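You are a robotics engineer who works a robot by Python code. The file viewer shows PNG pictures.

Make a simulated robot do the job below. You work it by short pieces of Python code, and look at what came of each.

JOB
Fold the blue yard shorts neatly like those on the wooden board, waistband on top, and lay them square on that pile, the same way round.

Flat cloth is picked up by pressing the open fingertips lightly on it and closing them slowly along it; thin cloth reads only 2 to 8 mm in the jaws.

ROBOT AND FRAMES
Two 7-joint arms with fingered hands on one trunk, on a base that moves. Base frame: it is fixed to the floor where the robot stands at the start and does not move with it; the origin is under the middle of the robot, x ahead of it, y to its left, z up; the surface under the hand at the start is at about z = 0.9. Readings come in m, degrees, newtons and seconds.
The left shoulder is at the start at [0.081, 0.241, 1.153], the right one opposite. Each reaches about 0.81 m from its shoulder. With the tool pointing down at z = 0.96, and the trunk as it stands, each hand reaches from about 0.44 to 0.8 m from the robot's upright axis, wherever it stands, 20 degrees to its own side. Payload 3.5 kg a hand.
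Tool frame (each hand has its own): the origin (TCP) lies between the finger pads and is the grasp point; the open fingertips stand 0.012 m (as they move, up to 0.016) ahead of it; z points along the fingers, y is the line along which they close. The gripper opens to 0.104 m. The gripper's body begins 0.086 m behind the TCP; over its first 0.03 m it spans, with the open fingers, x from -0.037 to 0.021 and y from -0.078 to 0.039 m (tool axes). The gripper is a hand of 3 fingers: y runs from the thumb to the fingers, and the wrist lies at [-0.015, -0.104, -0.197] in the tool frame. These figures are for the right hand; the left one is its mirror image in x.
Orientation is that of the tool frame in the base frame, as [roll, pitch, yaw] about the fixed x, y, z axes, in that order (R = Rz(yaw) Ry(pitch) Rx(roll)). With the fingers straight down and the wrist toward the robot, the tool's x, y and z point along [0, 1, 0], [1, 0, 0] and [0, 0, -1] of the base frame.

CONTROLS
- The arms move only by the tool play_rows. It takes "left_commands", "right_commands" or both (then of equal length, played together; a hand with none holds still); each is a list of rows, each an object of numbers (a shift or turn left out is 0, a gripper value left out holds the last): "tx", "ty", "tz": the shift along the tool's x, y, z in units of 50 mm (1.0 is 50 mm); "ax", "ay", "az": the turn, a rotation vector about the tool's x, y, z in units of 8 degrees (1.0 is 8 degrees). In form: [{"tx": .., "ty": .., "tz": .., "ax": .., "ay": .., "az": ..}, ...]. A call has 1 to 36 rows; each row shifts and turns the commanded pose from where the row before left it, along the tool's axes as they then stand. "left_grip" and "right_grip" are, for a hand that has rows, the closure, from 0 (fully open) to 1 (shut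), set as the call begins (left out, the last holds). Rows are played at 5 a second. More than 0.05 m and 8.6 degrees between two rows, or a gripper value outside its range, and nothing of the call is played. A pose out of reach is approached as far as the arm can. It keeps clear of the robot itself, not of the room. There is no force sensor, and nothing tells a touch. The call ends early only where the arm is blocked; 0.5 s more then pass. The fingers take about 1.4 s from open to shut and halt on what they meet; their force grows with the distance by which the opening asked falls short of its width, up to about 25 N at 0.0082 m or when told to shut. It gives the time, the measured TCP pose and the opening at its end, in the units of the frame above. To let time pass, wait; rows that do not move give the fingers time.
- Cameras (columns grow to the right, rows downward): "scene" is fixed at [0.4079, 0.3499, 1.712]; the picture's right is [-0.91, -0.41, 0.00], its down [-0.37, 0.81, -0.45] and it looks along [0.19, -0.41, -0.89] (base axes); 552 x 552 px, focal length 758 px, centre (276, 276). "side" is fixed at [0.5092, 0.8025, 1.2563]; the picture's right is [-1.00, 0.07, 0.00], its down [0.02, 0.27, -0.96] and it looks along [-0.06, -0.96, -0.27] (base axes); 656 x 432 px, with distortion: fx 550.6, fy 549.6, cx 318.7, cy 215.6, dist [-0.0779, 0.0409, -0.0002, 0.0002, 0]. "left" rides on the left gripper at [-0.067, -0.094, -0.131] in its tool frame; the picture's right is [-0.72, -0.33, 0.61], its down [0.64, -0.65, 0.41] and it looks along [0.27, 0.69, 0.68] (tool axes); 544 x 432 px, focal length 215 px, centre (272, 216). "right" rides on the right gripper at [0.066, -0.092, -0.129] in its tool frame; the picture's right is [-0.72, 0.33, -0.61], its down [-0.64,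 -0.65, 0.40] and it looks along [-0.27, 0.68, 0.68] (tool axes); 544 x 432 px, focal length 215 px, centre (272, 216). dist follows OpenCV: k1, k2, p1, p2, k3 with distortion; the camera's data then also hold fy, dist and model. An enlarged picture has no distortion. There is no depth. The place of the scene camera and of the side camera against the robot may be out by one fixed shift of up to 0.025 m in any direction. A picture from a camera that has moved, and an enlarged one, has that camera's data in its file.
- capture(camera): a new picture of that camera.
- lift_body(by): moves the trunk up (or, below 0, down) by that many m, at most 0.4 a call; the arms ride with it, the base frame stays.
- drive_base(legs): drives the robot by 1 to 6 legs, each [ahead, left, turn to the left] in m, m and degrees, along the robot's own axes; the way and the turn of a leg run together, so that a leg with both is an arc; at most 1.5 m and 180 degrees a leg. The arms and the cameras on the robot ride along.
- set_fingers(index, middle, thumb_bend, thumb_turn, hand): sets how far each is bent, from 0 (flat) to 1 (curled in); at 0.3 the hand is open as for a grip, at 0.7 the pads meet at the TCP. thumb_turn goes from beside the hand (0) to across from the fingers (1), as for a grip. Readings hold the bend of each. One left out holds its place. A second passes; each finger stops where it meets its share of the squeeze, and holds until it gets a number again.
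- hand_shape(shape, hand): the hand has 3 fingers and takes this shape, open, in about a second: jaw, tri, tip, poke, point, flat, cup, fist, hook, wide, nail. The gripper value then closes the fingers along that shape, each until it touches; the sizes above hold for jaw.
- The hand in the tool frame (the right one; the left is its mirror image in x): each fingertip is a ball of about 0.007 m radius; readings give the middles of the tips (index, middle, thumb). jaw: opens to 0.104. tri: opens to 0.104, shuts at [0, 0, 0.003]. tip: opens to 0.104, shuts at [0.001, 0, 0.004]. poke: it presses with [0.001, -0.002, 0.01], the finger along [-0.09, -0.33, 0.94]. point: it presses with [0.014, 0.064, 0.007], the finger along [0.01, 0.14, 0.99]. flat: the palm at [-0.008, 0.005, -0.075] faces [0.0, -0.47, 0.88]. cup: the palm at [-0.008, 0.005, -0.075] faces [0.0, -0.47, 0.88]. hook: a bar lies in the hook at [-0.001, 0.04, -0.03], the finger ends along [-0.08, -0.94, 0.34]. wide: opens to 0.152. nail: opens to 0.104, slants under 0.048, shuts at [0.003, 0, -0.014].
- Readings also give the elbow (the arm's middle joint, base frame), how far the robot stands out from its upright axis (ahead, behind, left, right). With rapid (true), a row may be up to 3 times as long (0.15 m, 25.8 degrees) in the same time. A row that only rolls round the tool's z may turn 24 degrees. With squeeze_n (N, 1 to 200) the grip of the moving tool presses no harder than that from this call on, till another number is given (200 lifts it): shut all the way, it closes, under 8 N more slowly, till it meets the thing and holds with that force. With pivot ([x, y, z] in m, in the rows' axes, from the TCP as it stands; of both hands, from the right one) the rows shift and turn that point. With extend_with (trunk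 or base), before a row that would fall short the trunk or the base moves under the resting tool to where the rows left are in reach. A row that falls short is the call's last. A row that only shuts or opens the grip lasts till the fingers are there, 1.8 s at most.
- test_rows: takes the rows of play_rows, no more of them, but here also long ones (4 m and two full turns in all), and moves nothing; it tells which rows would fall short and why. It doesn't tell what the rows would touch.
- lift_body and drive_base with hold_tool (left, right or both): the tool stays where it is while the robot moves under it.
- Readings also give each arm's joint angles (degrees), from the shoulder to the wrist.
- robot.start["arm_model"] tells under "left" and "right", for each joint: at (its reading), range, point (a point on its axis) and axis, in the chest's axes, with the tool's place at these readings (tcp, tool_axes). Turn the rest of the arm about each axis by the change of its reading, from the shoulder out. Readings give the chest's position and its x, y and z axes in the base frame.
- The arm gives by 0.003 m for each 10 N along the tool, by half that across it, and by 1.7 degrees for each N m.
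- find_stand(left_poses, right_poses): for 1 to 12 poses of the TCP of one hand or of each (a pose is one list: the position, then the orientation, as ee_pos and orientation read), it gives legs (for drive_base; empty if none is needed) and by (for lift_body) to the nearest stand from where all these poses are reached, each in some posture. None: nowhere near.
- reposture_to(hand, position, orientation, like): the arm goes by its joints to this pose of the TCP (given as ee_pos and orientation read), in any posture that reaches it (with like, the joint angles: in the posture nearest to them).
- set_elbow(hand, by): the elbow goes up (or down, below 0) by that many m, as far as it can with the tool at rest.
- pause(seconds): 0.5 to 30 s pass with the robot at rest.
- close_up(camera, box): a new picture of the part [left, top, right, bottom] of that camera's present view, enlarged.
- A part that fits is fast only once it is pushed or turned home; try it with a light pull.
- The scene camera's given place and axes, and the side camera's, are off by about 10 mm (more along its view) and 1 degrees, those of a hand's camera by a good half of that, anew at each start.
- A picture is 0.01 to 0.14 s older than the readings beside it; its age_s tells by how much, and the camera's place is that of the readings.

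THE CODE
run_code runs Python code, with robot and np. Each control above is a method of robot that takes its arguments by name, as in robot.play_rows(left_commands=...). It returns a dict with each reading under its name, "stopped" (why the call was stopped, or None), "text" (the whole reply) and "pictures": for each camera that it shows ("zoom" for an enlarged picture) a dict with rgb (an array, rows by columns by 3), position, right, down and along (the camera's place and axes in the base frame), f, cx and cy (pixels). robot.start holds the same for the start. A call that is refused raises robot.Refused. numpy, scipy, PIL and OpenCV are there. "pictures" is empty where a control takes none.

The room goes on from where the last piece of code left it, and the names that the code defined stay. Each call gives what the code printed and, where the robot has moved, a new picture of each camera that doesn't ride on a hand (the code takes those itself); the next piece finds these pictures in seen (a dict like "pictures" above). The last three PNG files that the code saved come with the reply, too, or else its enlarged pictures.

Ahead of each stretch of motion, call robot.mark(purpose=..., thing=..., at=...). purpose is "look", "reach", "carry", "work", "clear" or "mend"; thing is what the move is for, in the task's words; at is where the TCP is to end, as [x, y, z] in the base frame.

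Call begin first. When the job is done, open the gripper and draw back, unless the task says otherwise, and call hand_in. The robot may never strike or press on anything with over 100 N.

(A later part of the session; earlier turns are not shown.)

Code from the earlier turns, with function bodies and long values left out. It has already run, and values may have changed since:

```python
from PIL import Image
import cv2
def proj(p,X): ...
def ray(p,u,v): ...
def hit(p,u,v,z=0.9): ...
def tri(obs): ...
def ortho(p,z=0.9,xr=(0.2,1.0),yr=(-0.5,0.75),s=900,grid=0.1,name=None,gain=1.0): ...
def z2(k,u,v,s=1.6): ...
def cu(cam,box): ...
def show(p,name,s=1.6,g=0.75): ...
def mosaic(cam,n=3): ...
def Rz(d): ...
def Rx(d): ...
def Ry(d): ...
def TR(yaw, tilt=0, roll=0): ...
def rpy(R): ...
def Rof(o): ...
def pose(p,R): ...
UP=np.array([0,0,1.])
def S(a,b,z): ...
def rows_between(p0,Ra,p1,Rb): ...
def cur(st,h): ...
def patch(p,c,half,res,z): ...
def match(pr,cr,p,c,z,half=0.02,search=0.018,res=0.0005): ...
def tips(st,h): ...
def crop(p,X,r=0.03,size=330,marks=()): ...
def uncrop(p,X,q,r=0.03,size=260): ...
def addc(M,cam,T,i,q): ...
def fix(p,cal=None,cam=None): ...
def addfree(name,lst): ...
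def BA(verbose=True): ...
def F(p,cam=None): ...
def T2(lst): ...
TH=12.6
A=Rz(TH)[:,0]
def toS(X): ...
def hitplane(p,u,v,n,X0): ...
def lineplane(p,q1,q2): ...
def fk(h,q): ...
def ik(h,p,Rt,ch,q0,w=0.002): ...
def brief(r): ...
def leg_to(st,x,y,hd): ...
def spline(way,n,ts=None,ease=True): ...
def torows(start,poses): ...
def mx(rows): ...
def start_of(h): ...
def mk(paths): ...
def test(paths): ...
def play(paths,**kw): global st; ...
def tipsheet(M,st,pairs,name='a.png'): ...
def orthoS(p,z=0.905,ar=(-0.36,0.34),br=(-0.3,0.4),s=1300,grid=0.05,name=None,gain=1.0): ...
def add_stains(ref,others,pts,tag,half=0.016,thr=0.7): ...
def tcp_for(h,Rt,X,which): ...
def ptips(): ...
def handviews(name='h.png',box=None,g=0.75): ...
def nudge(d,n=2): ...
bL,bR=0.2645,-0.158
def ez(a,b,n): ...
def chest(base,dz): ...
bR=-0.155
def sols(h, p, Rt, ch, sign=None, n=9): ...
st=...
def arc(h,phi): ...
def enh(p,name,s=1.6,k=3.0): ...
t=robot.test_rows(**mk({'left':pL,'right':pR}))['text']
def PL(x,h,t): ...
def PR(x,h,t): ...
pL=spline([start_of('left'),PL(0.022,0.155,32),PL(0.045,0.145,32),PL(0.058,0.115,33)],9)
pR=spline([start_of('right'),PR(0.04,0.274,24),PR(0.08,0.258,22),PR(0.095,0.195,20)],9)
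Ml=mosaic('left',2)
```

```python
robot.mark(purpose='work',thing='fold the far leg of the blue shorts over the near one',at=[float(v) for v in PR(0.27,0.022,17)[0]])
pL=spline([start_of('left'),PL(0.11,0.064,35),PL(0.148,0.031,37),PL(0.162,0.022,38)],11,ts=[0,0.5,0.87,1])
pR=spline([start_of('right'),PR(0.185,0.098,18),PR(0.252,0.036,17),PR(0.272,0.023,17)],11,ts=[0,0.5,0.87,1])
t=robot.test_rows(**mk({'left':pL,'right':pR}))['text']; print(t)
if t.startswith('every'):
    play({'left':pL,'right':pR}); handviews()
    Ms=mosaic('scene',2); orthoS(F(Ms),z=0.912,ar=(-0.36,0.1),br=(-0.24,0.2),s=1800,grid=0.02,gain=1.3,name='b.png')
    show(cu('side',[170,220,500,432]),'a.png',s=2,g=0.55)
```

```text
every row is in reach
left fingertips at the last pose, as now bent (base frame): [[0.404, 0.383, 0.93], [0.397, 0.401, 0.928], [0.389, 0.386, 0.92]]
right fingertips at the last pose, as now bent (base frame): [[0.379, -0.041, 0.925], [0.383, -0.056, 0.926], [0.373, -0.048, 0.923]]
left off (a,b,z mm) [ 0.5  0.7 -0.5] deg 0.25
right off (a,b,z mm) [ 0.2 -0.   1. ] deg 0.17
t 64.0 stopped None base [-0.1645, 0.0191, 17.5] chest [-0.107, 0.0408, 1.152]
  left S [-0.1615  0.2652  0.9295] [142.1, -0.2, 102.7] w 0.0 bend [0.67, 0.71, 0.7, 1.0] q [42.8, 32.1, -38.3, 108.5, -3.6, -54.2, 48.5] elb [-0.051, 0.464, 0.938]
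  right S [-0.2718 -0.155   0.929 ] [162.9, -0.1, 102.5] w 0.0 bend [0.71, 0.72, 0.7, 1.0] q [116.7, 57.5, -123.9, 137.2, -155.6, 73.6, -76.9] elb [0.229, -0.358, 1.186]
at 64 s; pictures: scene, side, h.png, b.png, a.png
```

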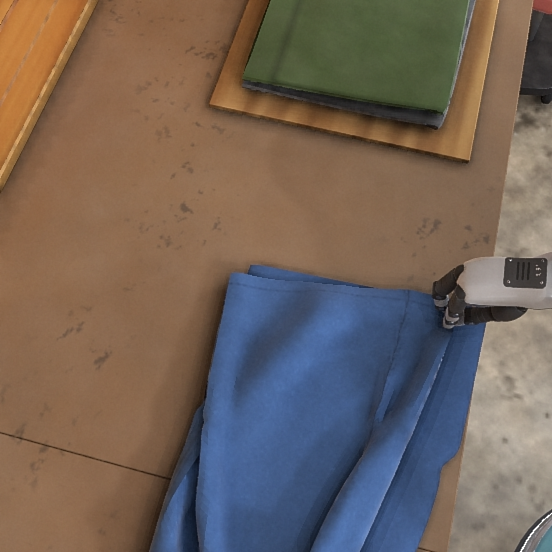

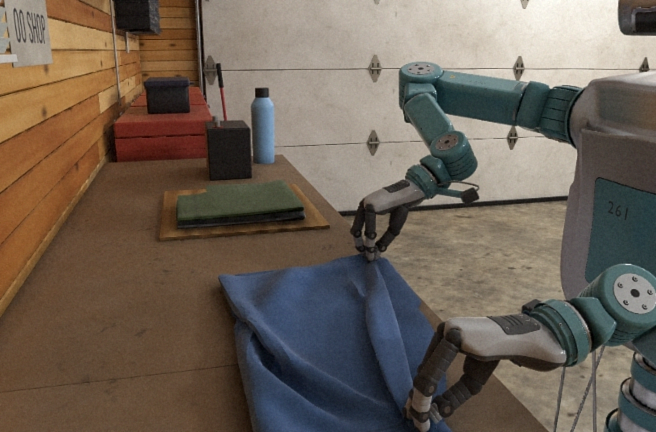

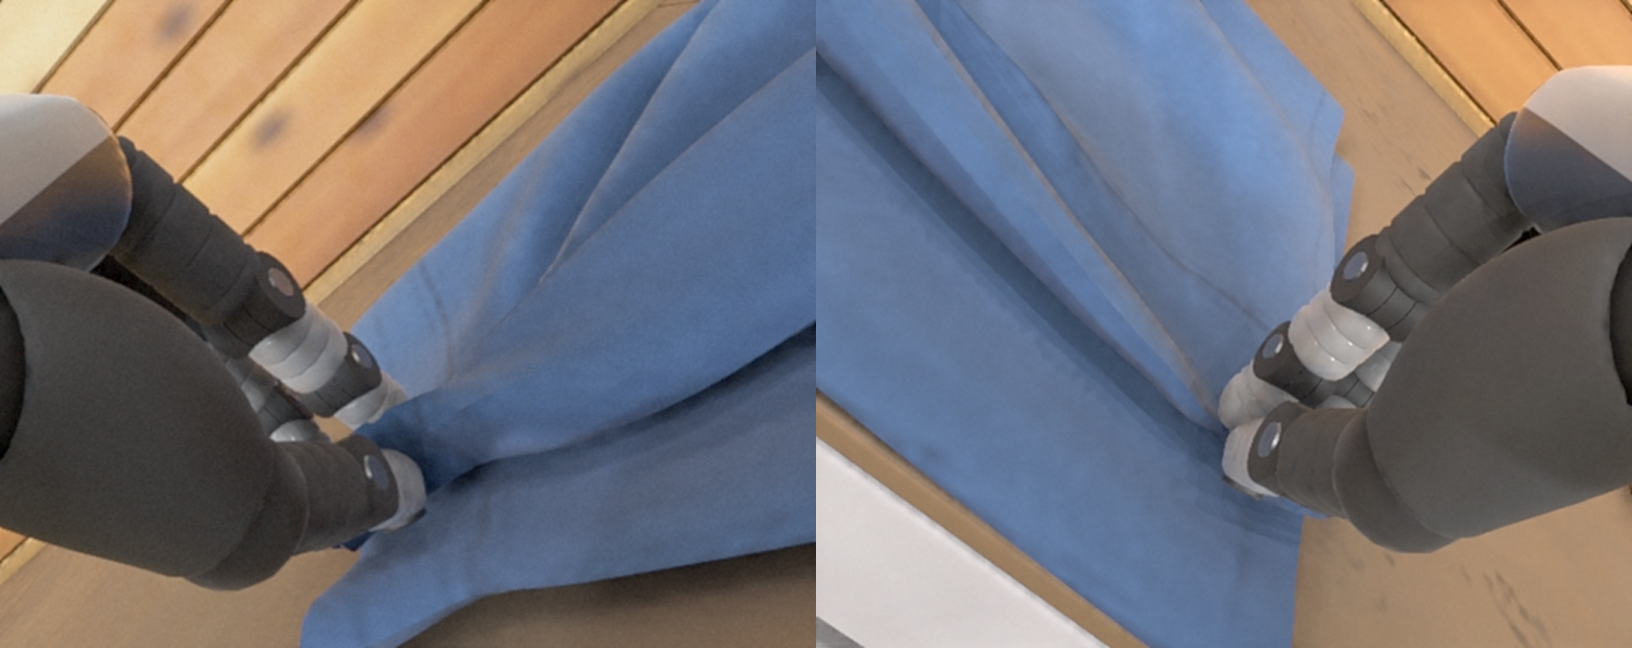

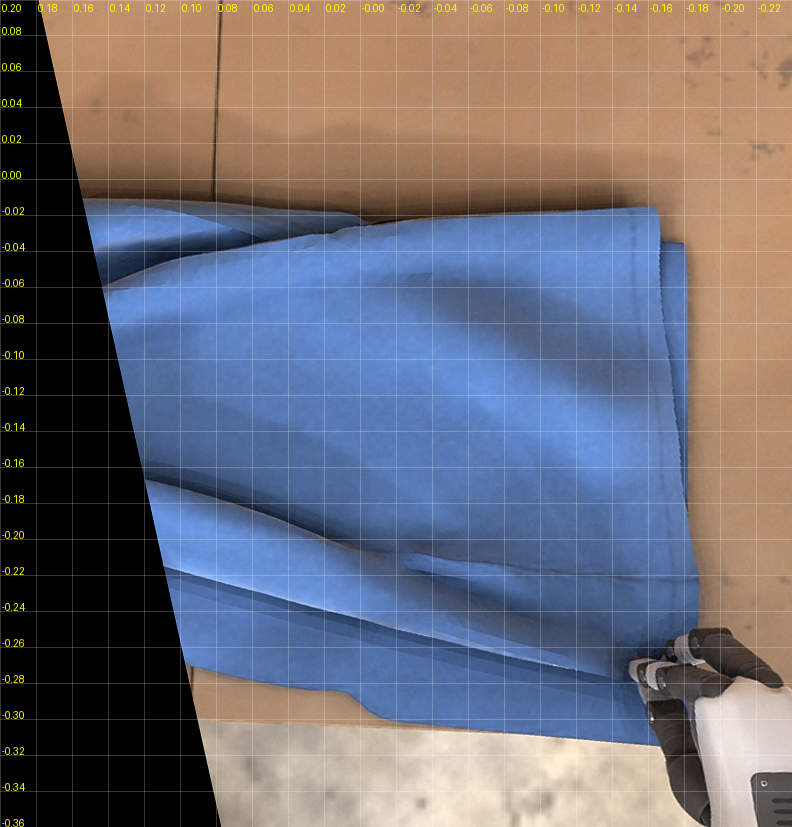

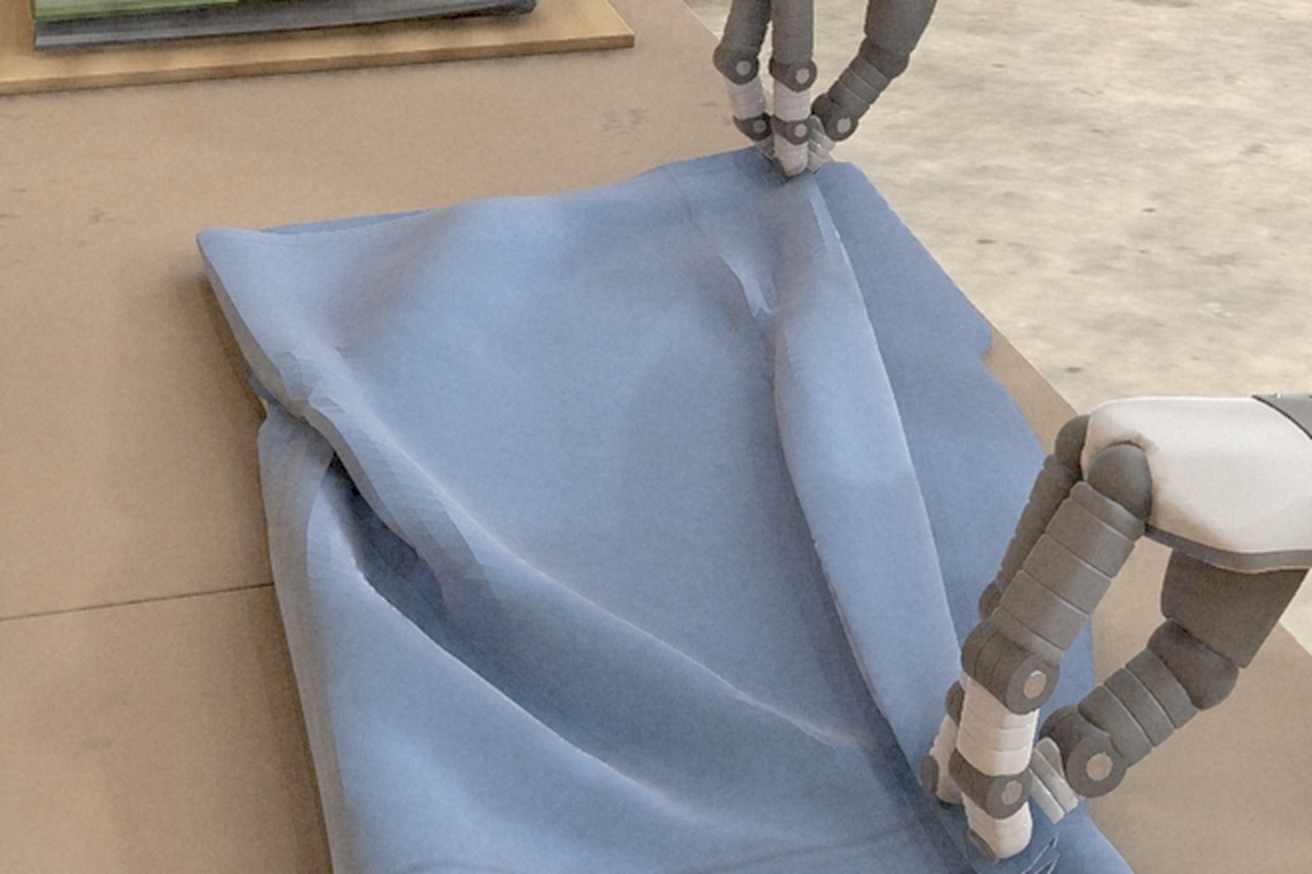

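```python
robot.mark(purpose='clear',thing='corners of the blue shorts',at=[float(v) for v in S(-0.26,-0.15,0.99)])
pl,Rl=start_of('left'); pr,Rr=start_of('right')
pL=spline([(pl,Rl),(pl+0.009*UP+0.003*A,Rl),(pl+0.014*UP-0.02*A,Rl),(pl+0.03*UP-0.045*A,TR(TH,33)),(S(-0.2,0.22,1.02),TR(TH,15))],11,ts=[0,0.2,0.4,0.6,1])
pR=spline([(pr,Rr),(pr+0.005*UP,Rr),(pr+0.012*UP,Rr),(pr+0.035*UP,TR(TH,13)),(S(-0.255,-0.15,0.995),TR(TH,5))],11,ts=[0,0.2,0.4,0.6,1])
play({'left':pL,'right':pR},left_grip=0.72,right_grip=0.72)
def views(z=0.912,ar=(-0.36,0.06),br=(-0.24,0.36),s=1700):
    global MM
    MM={c:mosaic(c,2) for c in['scene','left','right']}
    orthoS(F(MM['scene']),z=z,ar=ar,br=br,s=s,grid=0.02,gain=1.3,name='b.png')
    orthoS(F(MM['left']),z=z,ar=ar,br=br,s=s,grid=0.02,gain=1.3,name='c.png')
    show(cu('side',[170,220,500,432]),'a.png',s=2,g=0.55)
views()
```

```text
left off (a,b,z mm) [ 0.5  0.7 -0.1] deg 0.3
right off (a,b,z mm) [ 0.4 -0.2  0.8] deg 0.0
t 66.6 stopped None base [-0.1645, 0.0191, 17.5] chest [-0.107, 0.0408, 1.1519]
  left S [-0.1995  0.2207  1.0199] [165.2, 0.2, 102.7] w 0.0286 bend [0.59, 0.59, 0.59, 1.0] q [66.5, 23.8, -38.4, 109.4, 24.7, -94.6, 39.9] elb [0.043, 0.452, 1.011]
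  right S [-0.2546 -0.1502  0.9958] [175.0, 0.0, 102.6] w 0.0289 bend [0.59, 0.59, 0.59, 1.0] q [128.6, 54.9, -116.1, 126.1, -120.8, 69.5, -96.4] elb [0.224, -0.349, 1.23]
at 67 s; pictures: scene, side, b.png, c.png, a.png
```

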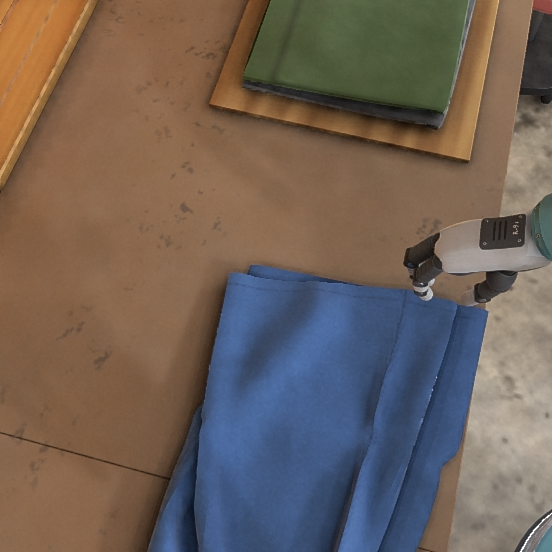

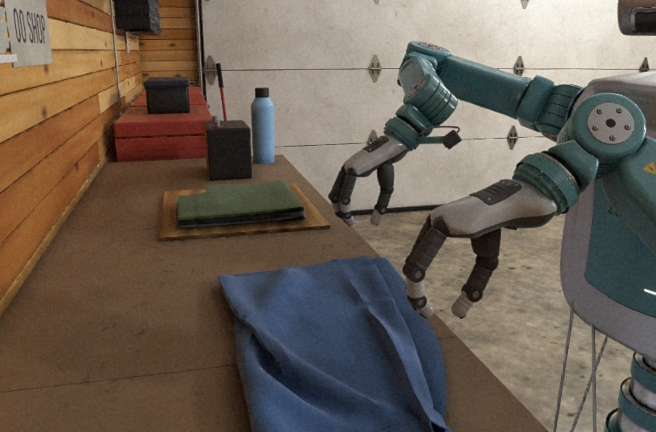

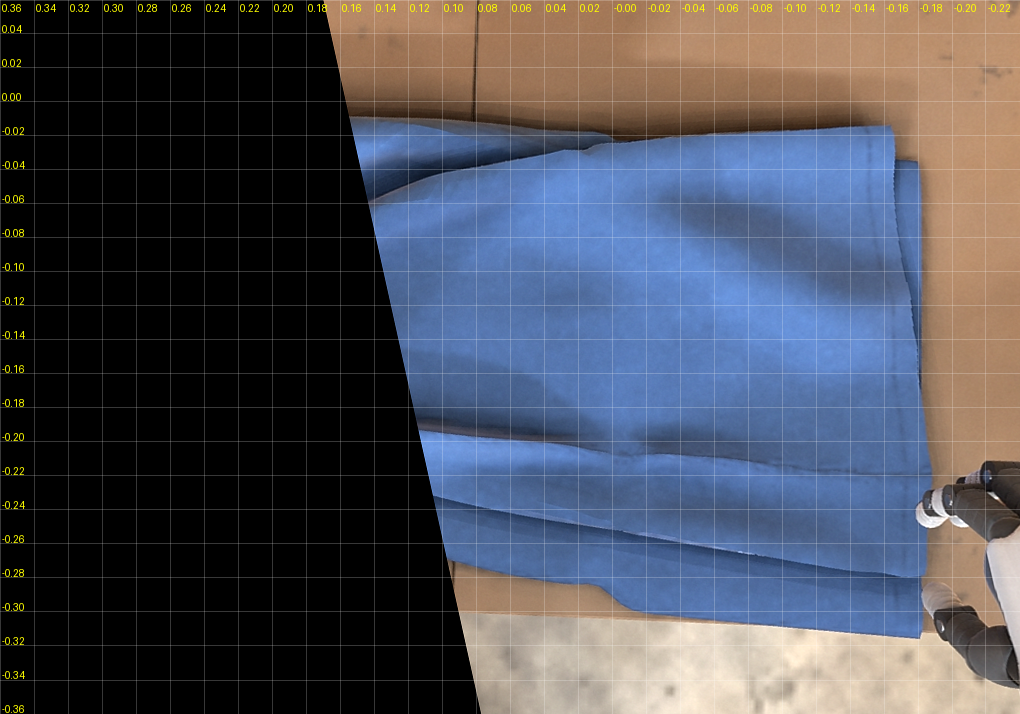

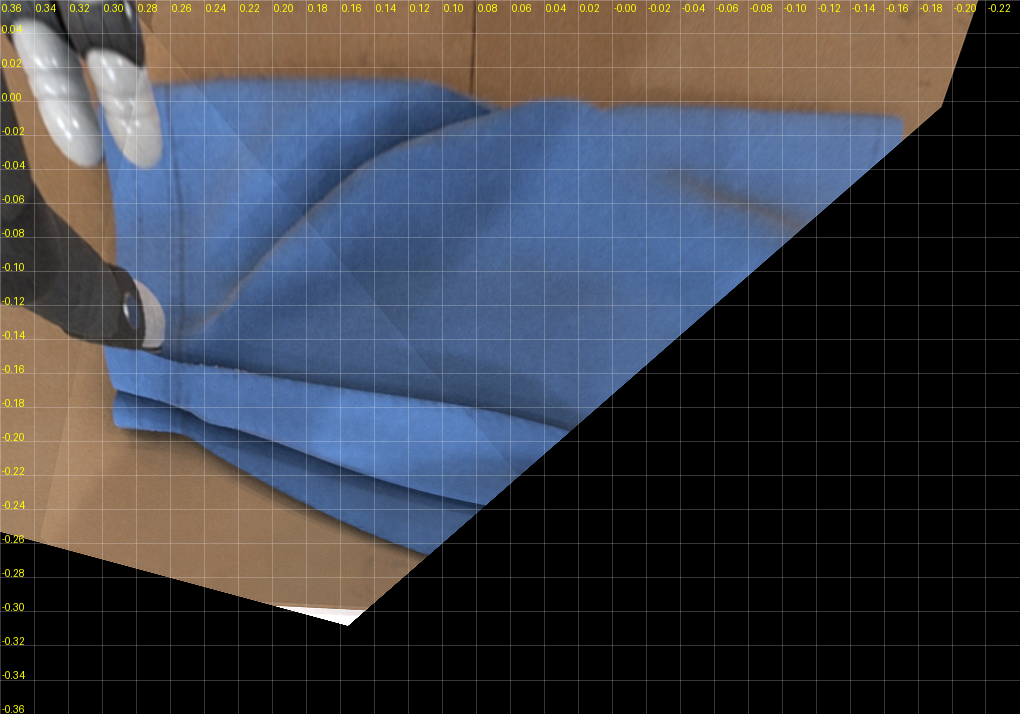

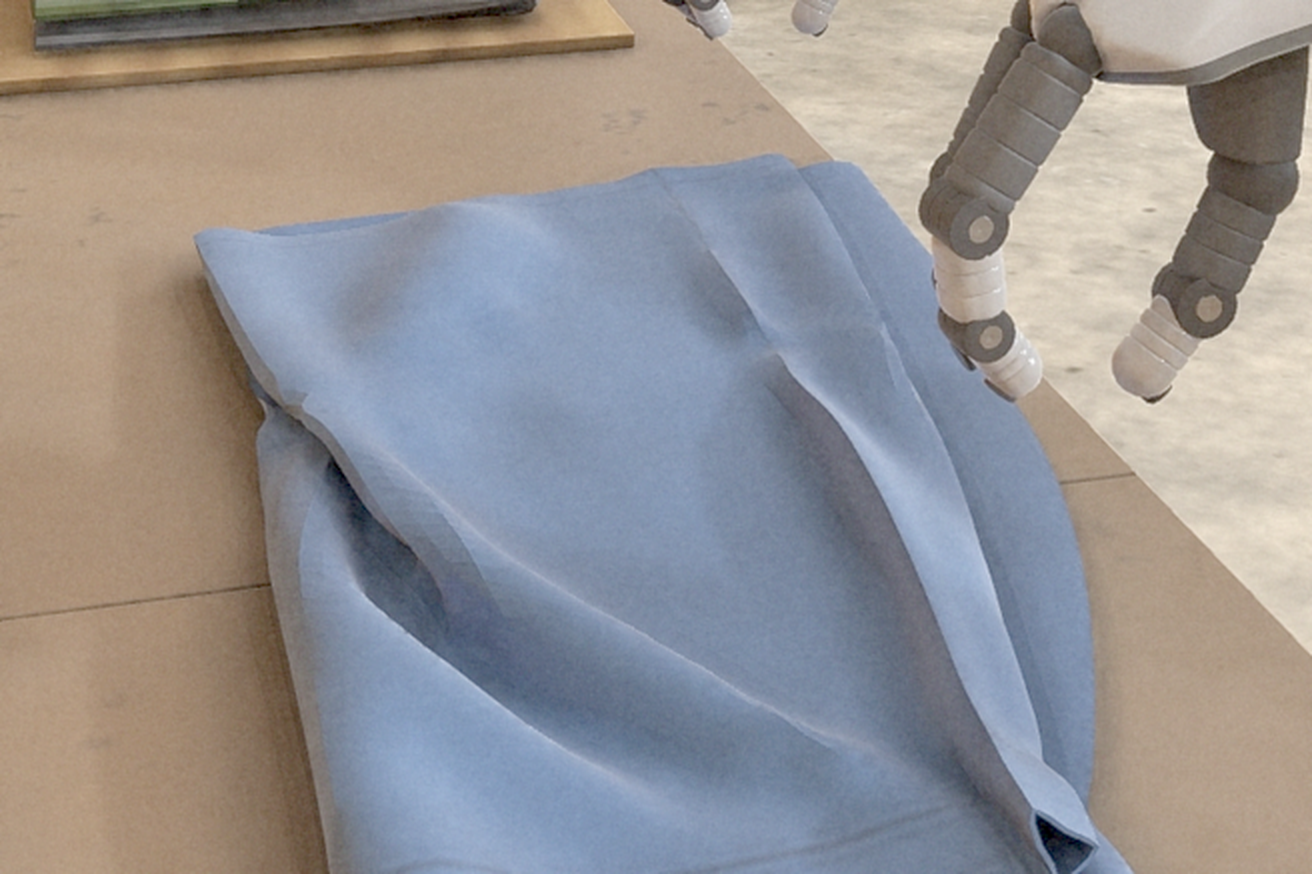

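```python
zs=cu('side',[320,240,480,432]); show(zs,'a.png',s=2,g=0.55); zsF=F(zs,'side')
zc=cu('scene',[300,270,500,552]); show(zc,'b.png',s=1.6,g=0.6); zcF=F(zc,'scene')
Image.fromarray(np.hstack([cv2.resize((255*(MM[c]['rgb']/255.)**0.7).astype(np.uint8),(816,648),interpolation=cv2.INTER_AREA) for c in['left','right']])).save('c.png')
```

```text
at 67 s; pictures: a.png, b.png, c.png
```

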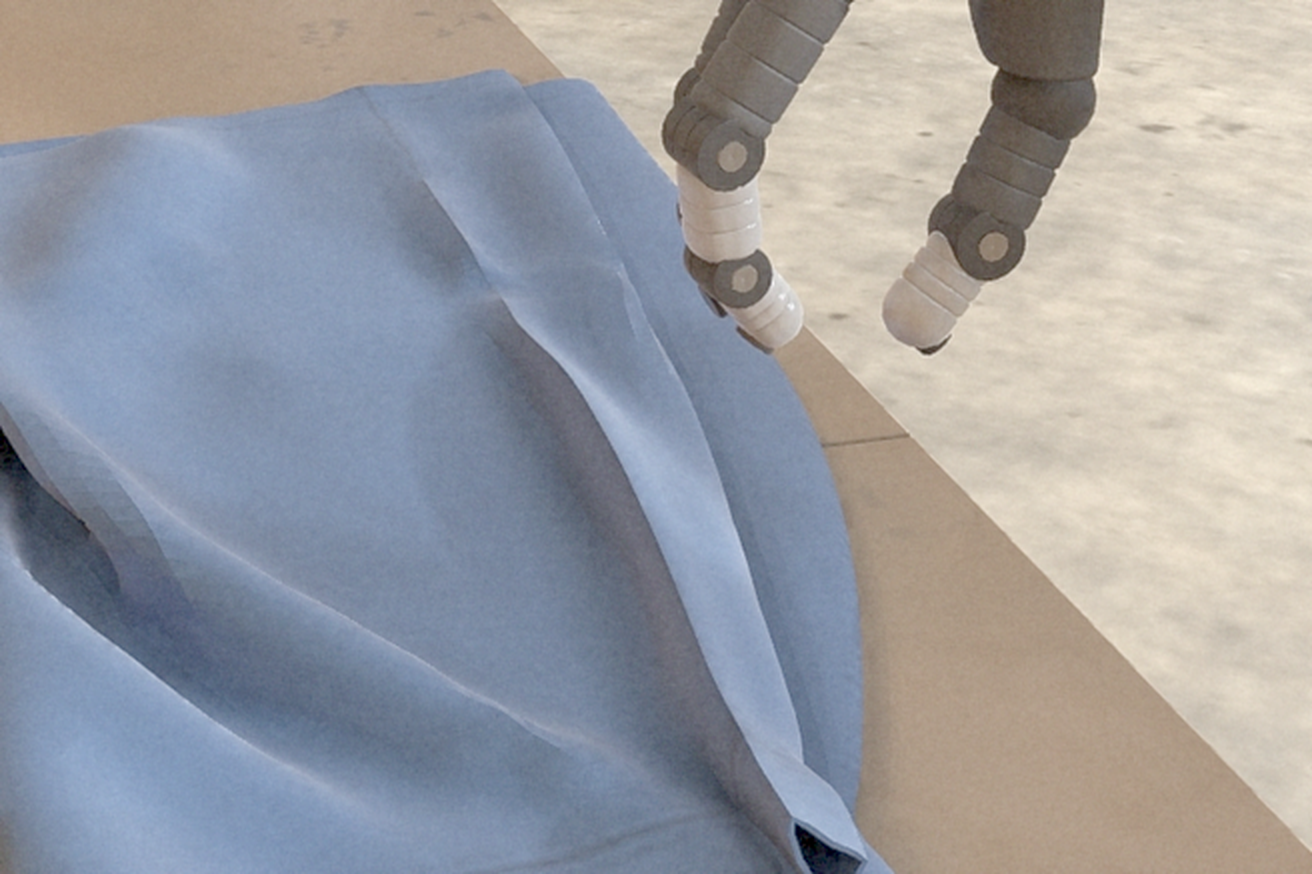

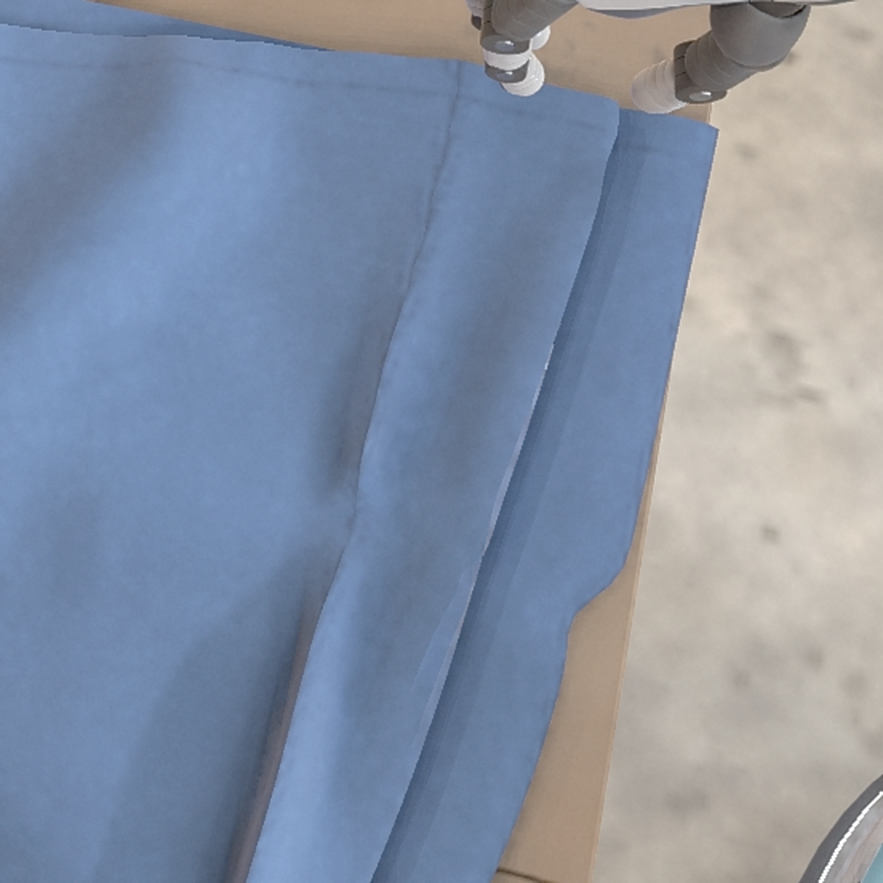

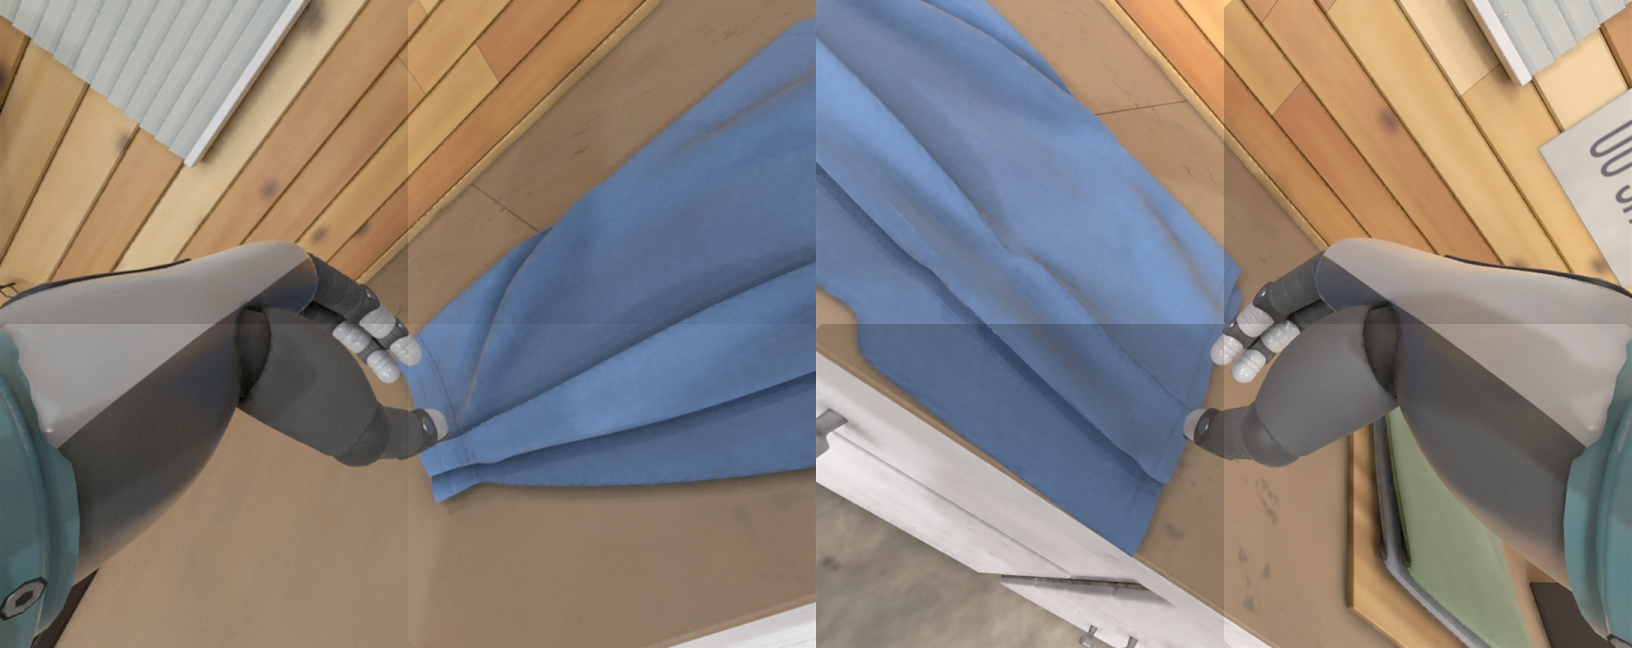

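```python
def curve3d(pa,qa,pb,qb):
    qb=np.array(qb,float); d=np.concatenate([np.linspace(qb[i],qb[i+1],40) for i in range(len(qb)-1)])
    out=[]
    for q in qa:
        e=[sum(tri([(pa,*q),(pb,*r)])[1]) for r in d]; i=int(np.argmin(e))
        X=tri([(pa,*q),(pb,*d[i])])[0]; out.append(toS(X)); print(np.round(toS(X),4),round(e[i]*1000,1))
    return np.array(out)
side_seam=np.array([(360,87),(400,135),(425,182),(470,245),(502,297),(525,335),(570,375),(615,455),(665,560),(705,660),(760,765),(792,820)])/2
Lf=F(MM['left']); Rf=F(MM['right'])
print('left'); curve3d(zsF,side_seam[5:],Lf,np.array([(815,262),(700,310),(600,360),(520,405),(470,428),(435,443),(420,449)])*1088/816)
print('right'); curve3d(zsF,side_seam[:7],Rf,(np.array([(1185,414),(1125,362),(1080,312),(1030,260),(1000,245),(980,218),(900,130),(816,40)])-[816,0])*1088/816)
print('corner',toS(tri([(zsF,360/2,87/2),(zcF,460/1.6,61/1.6)])[0]),toS(tri([(zsF,505/2,70/2),(zcF,617/1.6,100/1.6)])[0]))
```

```text
left
[-0.1971  0.0469  0.924 ] 0.0
[-0.1931  0.0909  0.9337] 0.0
[-0.1863  0.1381  0.9356] 0.1
[-0.1794  0.185   0.9337] 0.2
[-0.1715  0.2242  0.9327] 0.1
[-0.1642  0.266   0.9358] 0.0
[-0.1617  0.2817  0.9352] 3.7
right
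[-0.2204 -0.1772  0.9132] 9.0
[-0.2211 -0.1415  0.9106] 0.2
[-0.2156 -0.0972  0.9109] 0.2
[-0.2072 -0.0279  0.9184] 0.2
[-0.2068  0.0029  0.9143] 0.0
[-0.2006  0.0382  0.9192] 0.1
[-0.1973  0.0812  0.9282] 0.0
corner [-0.21936989 -0.18716194  0.91285624] [-0.27777976 -0.18270799  0.91538146]
at 67 s; pictures: none, as the robot has not moved
```

```python
robot.mark(purpose='mend',thing='side seam of the blue shorts',at=[float(v) for v in S(-0.188,0.125,0.925)])
RL=TR(TH+6,0); RR=TR(TH+3,0)
pL=spline([start_of('left'),(S(-0.187,0.128,0.965),RL),(S(-0.187,0.124,0.9245),RL)],9,ts=[0,0.6,1])
pR=spline([start_of('right'),(S(-0.225,-0.148,0.965),RR),(S(-0.220,-0.148,0.95),RR)],9,ts=[0,0.6,1])
play({'left':pL,'right':pR}); ptips(); handviews('a.png')
play({'left':[start_of('left')]*4},left_grip=1.0); ptips(); handviews()
show(cu('side',[320,260,480,432]),'b.png',s=1.6,g=0.55)
```

```text
left off (a,b,z mm) [ 0.3  0.9 -0.2] deg 0.1
right off (a,b,z mm) [ 0.4 -0.5  0.3] deg 0.22
t 68.9 stopped None base [-0.1645, 0.0191, 17.5] chest [-0.1071, 0.0408, 1.152]
  left S [-0.1867  0.1249  0.9243] [180.0, 0.0, 108.5] w 0.0286 bend [0.59, 0.59, 0.59, 1.0] q [73.6, 10.8, -57.4, 86.3, 27.6, -92.8, 55.2] elb [0.092, 0.391, 1.028]
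  right S [-0.2196 -0.1485  0.9503] [-179.9, 0.2, 105.6] w 0.0289 bend [0.59, 0.59, 0.59, 1.0] q [123.0, 50.1, -119.0, 113.8, -118.1, 60.3, -104.2] elb [0.242, -0.326, 1.219]
left [[-0.1639, 0.1215, 0.9206], [-0.1652, 0.1377, 0.9201], [-0.2094, 0.1225, 0.9215]]
right [[-0.1978, -0.1409, 0.9455], [-0.1976, -0.158, 0.9457], [-0.2427, -0.1496, 0.9474]]
left off (a,b,z mm) [ 0.3  0.9 -0.4] deg 0.1
t 70.8 stopped None base [-0.1645, 0.0191, 17.5] chest [-0.1071, 0.0408, 1.1519]
  left S [-0.1867  0.1249  0.9241] [180.0, 0.0, 108.5] w 0.0 bend [0.7, 0.72, 0.7, 1.0] q [73.6, 10.8, -57.4, 86.3, 27.6, -92.8, 55.2] elb [0.091, 0.391, 1.028]
  right S [-0.2197 -0.1484  0.9503] [-179.9, 0.2, 105.7] w 0.0289 bend [0.59, 0.59, 0.59, 1.0] q [123.0, 50.1, -119.0, 113.9, -118.1, 60.3, -104.3] elb [0.242, -0.326, 1.219]
left [[-0.1827, 0.1184, 0.9204], [-0.1867, 0.1377, 0.9211], [-0.1936, 0.1242, 0.9198]]
right [[-0.1978, -0.1408, 0.9455], [-0.1976, -0.1578, 0.9457], [-0.2427, -0.1495, 0.9474]]
at 71 s; pictures: scene, side, a.png, h.png, b.png
```

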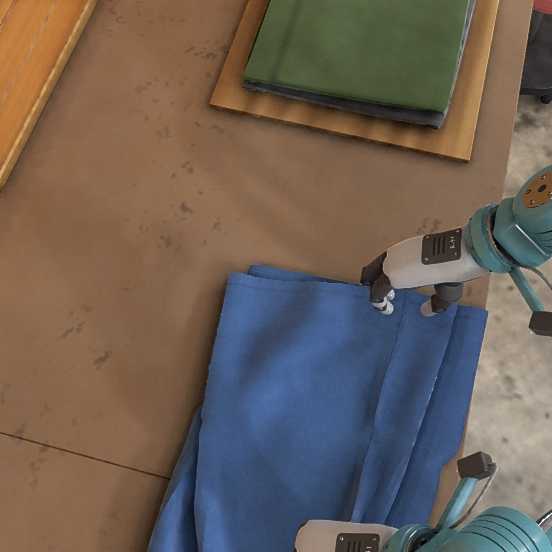

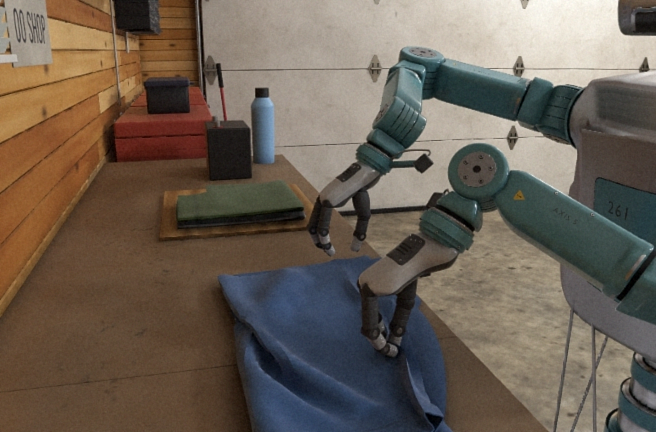

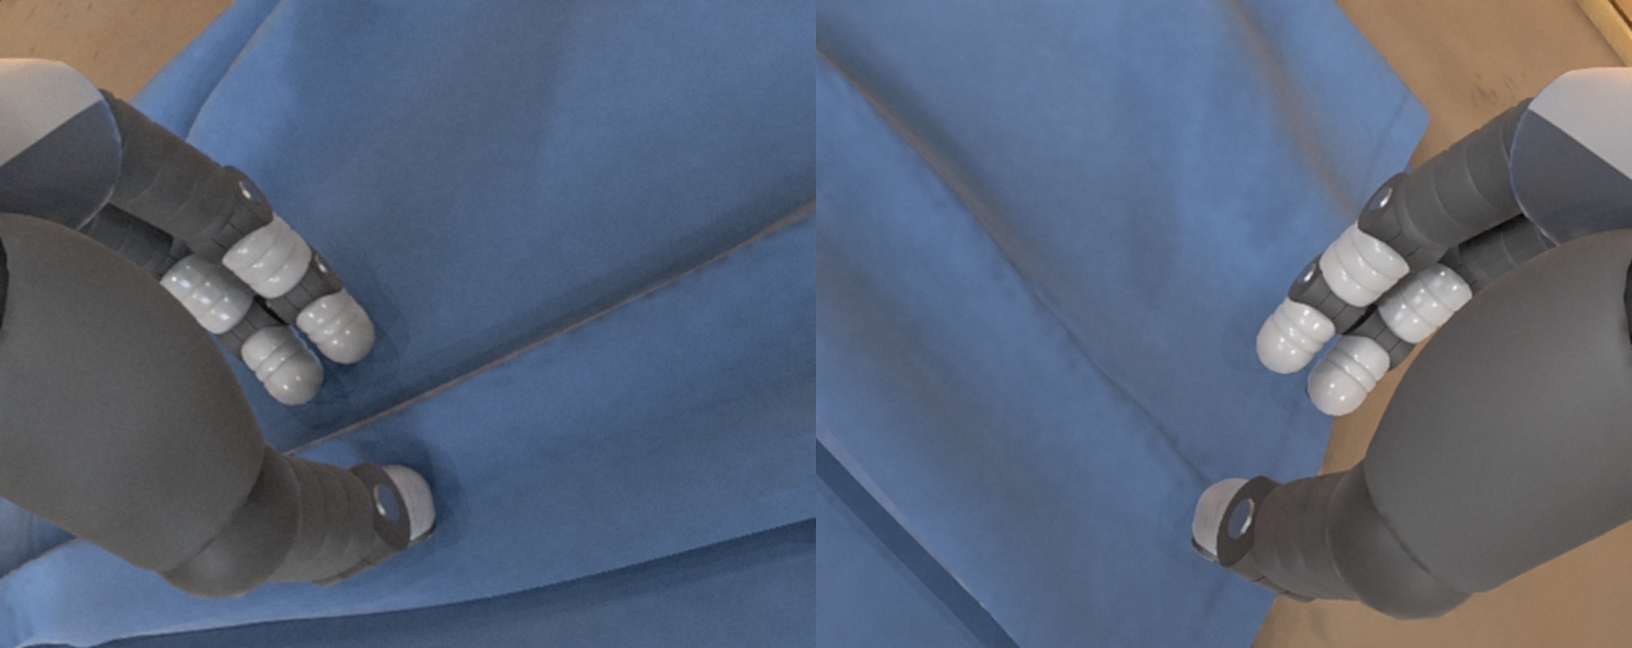

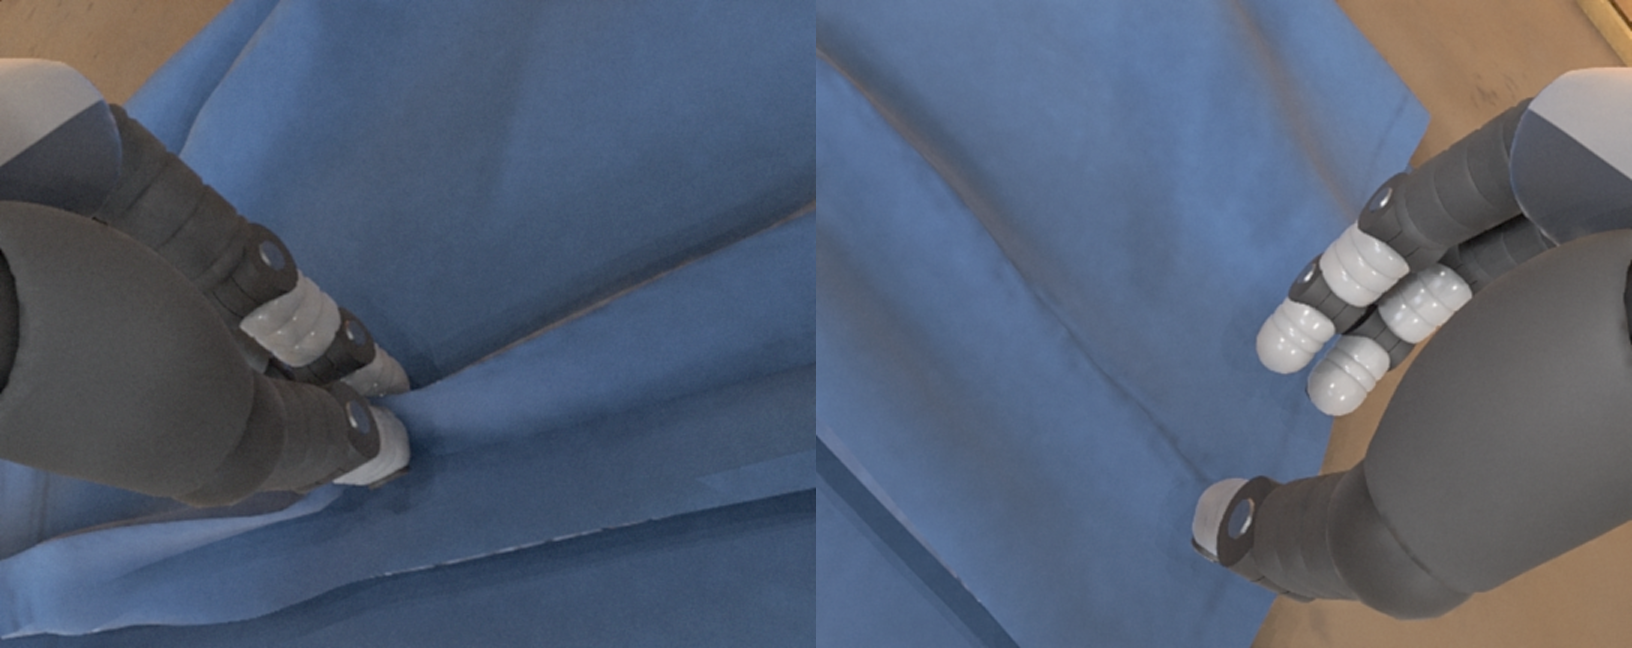

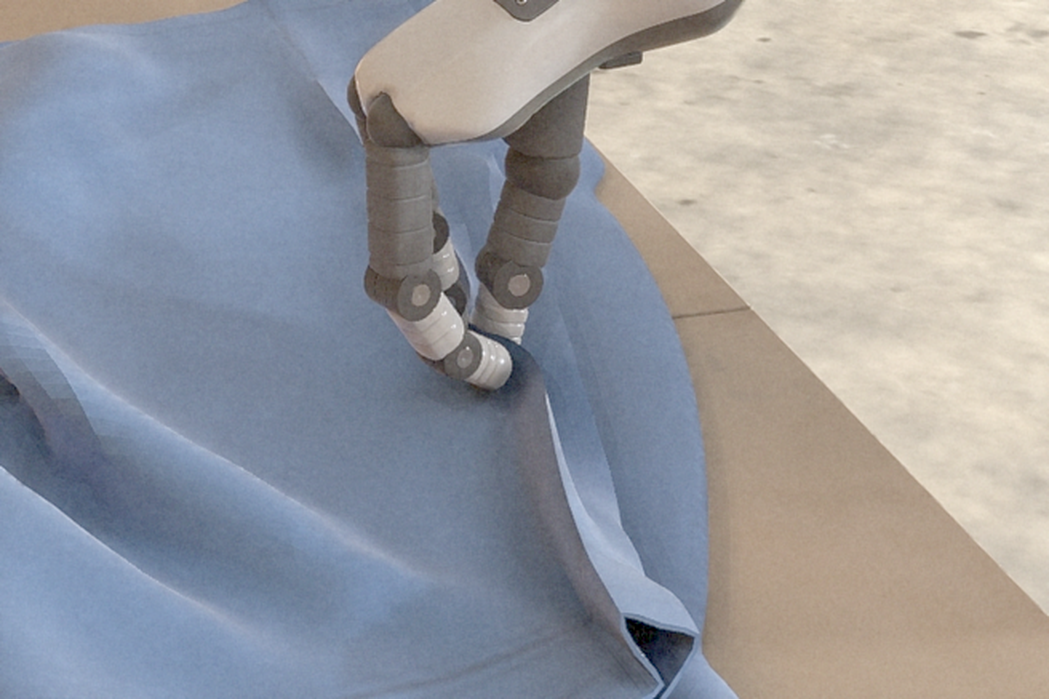

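```python
play({'left':spline([start_of('left'),(S(-0.2,0.125,0.967),TR(TH+10,4))],5)}); handviews()
zs=cu('side',[300,230,480,432]); show(zs,'b.png',s=2,g=0.55); zsF=F(zs,'side')
```

```text
left off (a,b,z mm) [-0.2  0.8 -0.6] deg 0.17
t 72.3 stopped None base [-0.1645, 0.0191, 17.5] chest [-0.1072, 0.0407, 1.1521]
  left S [-0.2002  0.1258  0.9664] [176.1, -0.1, 112.5] w 0.0 bend [0.69, 0.72, 0.7, 1.0] q [78.2, 12.3, -60.1, 93.2, 28.1, -99.3, 62.9] elb [0.0959, 0.401, 1.051]
  right S [-0.2197 -0.1485  0.9504] [-179.9, 0.2, 105.6] w 0.0289 bend [0.59, 0.59, 0.59, 1.0] q [123.0, 50.1, -119.0, 113.9, -118.1, 60.3, -104.2] elb [0.242, -0.326, 1.219]
at 73 s; pictures: scene, side, h.png, b.png
```

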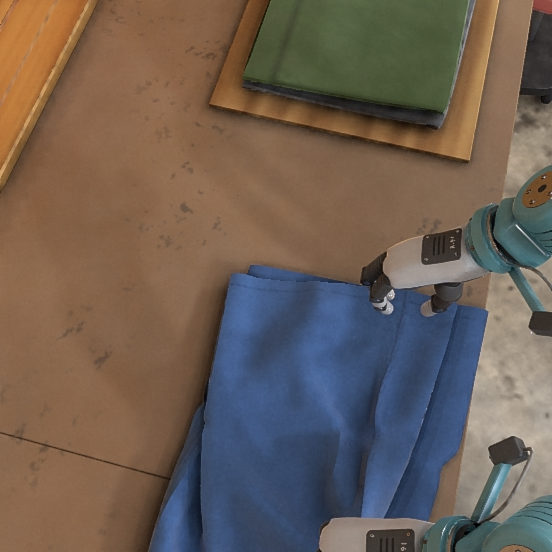

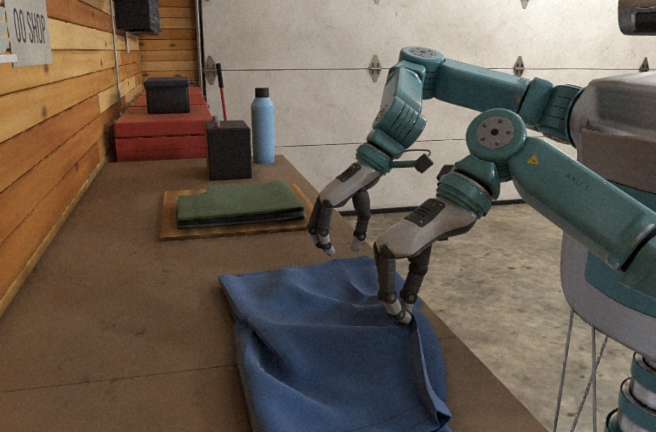

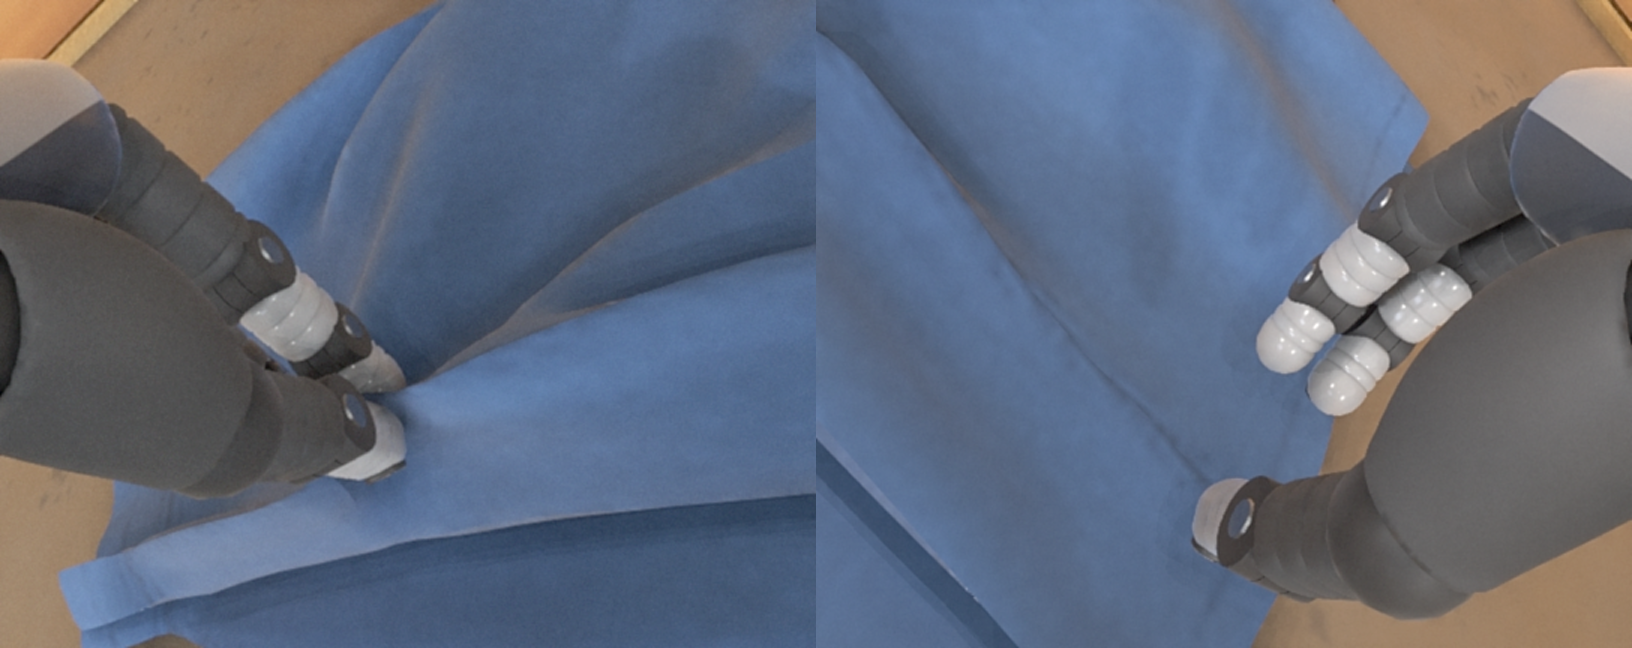

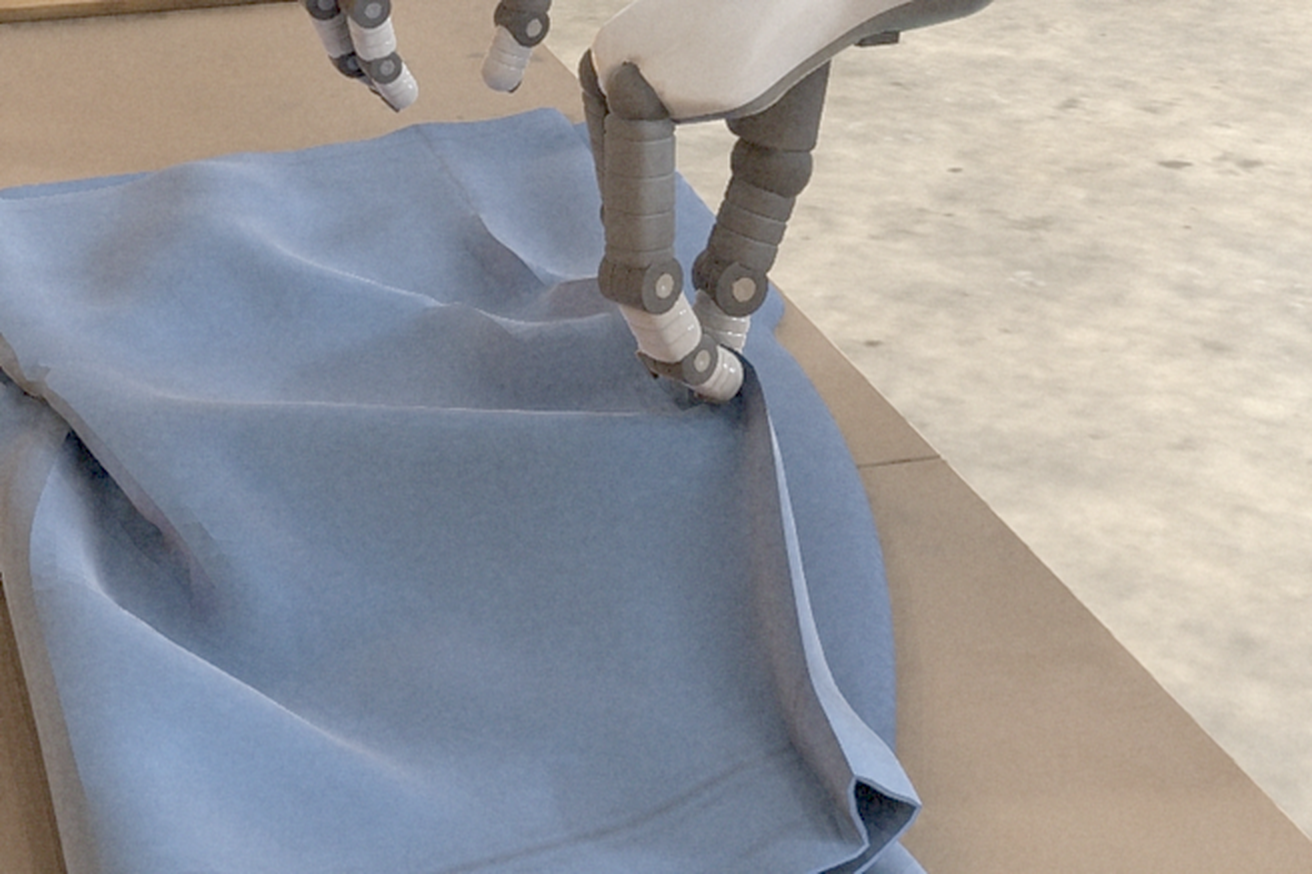

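```python
RR=TR(TH+2,2); g=S(-0.2205,-0.151,0.9195)
robot.mark(purpose='mend',thing='side seam of the blue shorts',at=[float(v) for v in g])
play({'right':spline([start_of('right'),(g,RR)],4)}); ptips(); print(st['right_fingertips']); handviews('a.png')
```

```text
right off (a,b,z mm) [-0.1 -0.1  0.3] deg 0.22
t 74.1 stopped None base [-0.1645, 0.0191, 17.5] chest [-0.1071, 0.0407, 1.1521]
  left S [-0.1999  0.1258  0.9663] [176.2, -0.1, 112.5] w 0.0 bend [0.69, 0.72, 0.7, 1.0] q [78.2, 12.3, -60.0, 93.1, 28.2, -99.3, 62.9] elb [0.097, 0.4, 1.051]
  right S [-0.2206 -0.1511  0.9198] [178.0, -0.1, 104.4] w 0.0289 bend [0.59, 0.59, 0.59, 1.0] q [118.5, 50.7, -120.1, 115.5, -127.1, 59.3, -97.6] elb [0.245, -0.328, 1.202]
left [[-0.1943, 0.1196, 0.9612], [-0.2005, 0.1386, 0.9634], [-0.2061, 0.1254, 0.9618]]
right [[-0.1984, -0.144, 0.9159], [-0.1986, -0.161, 0.9159], [-0.2436, -0.1517, 0.9161]]
[[0.0064, 0.0222, 0.0047], [-0.0106, 0.0215, 0.0046], [0.0001, -0.0231, 0.0029]]
at 74 s; pictures: scene, side, a.png
```

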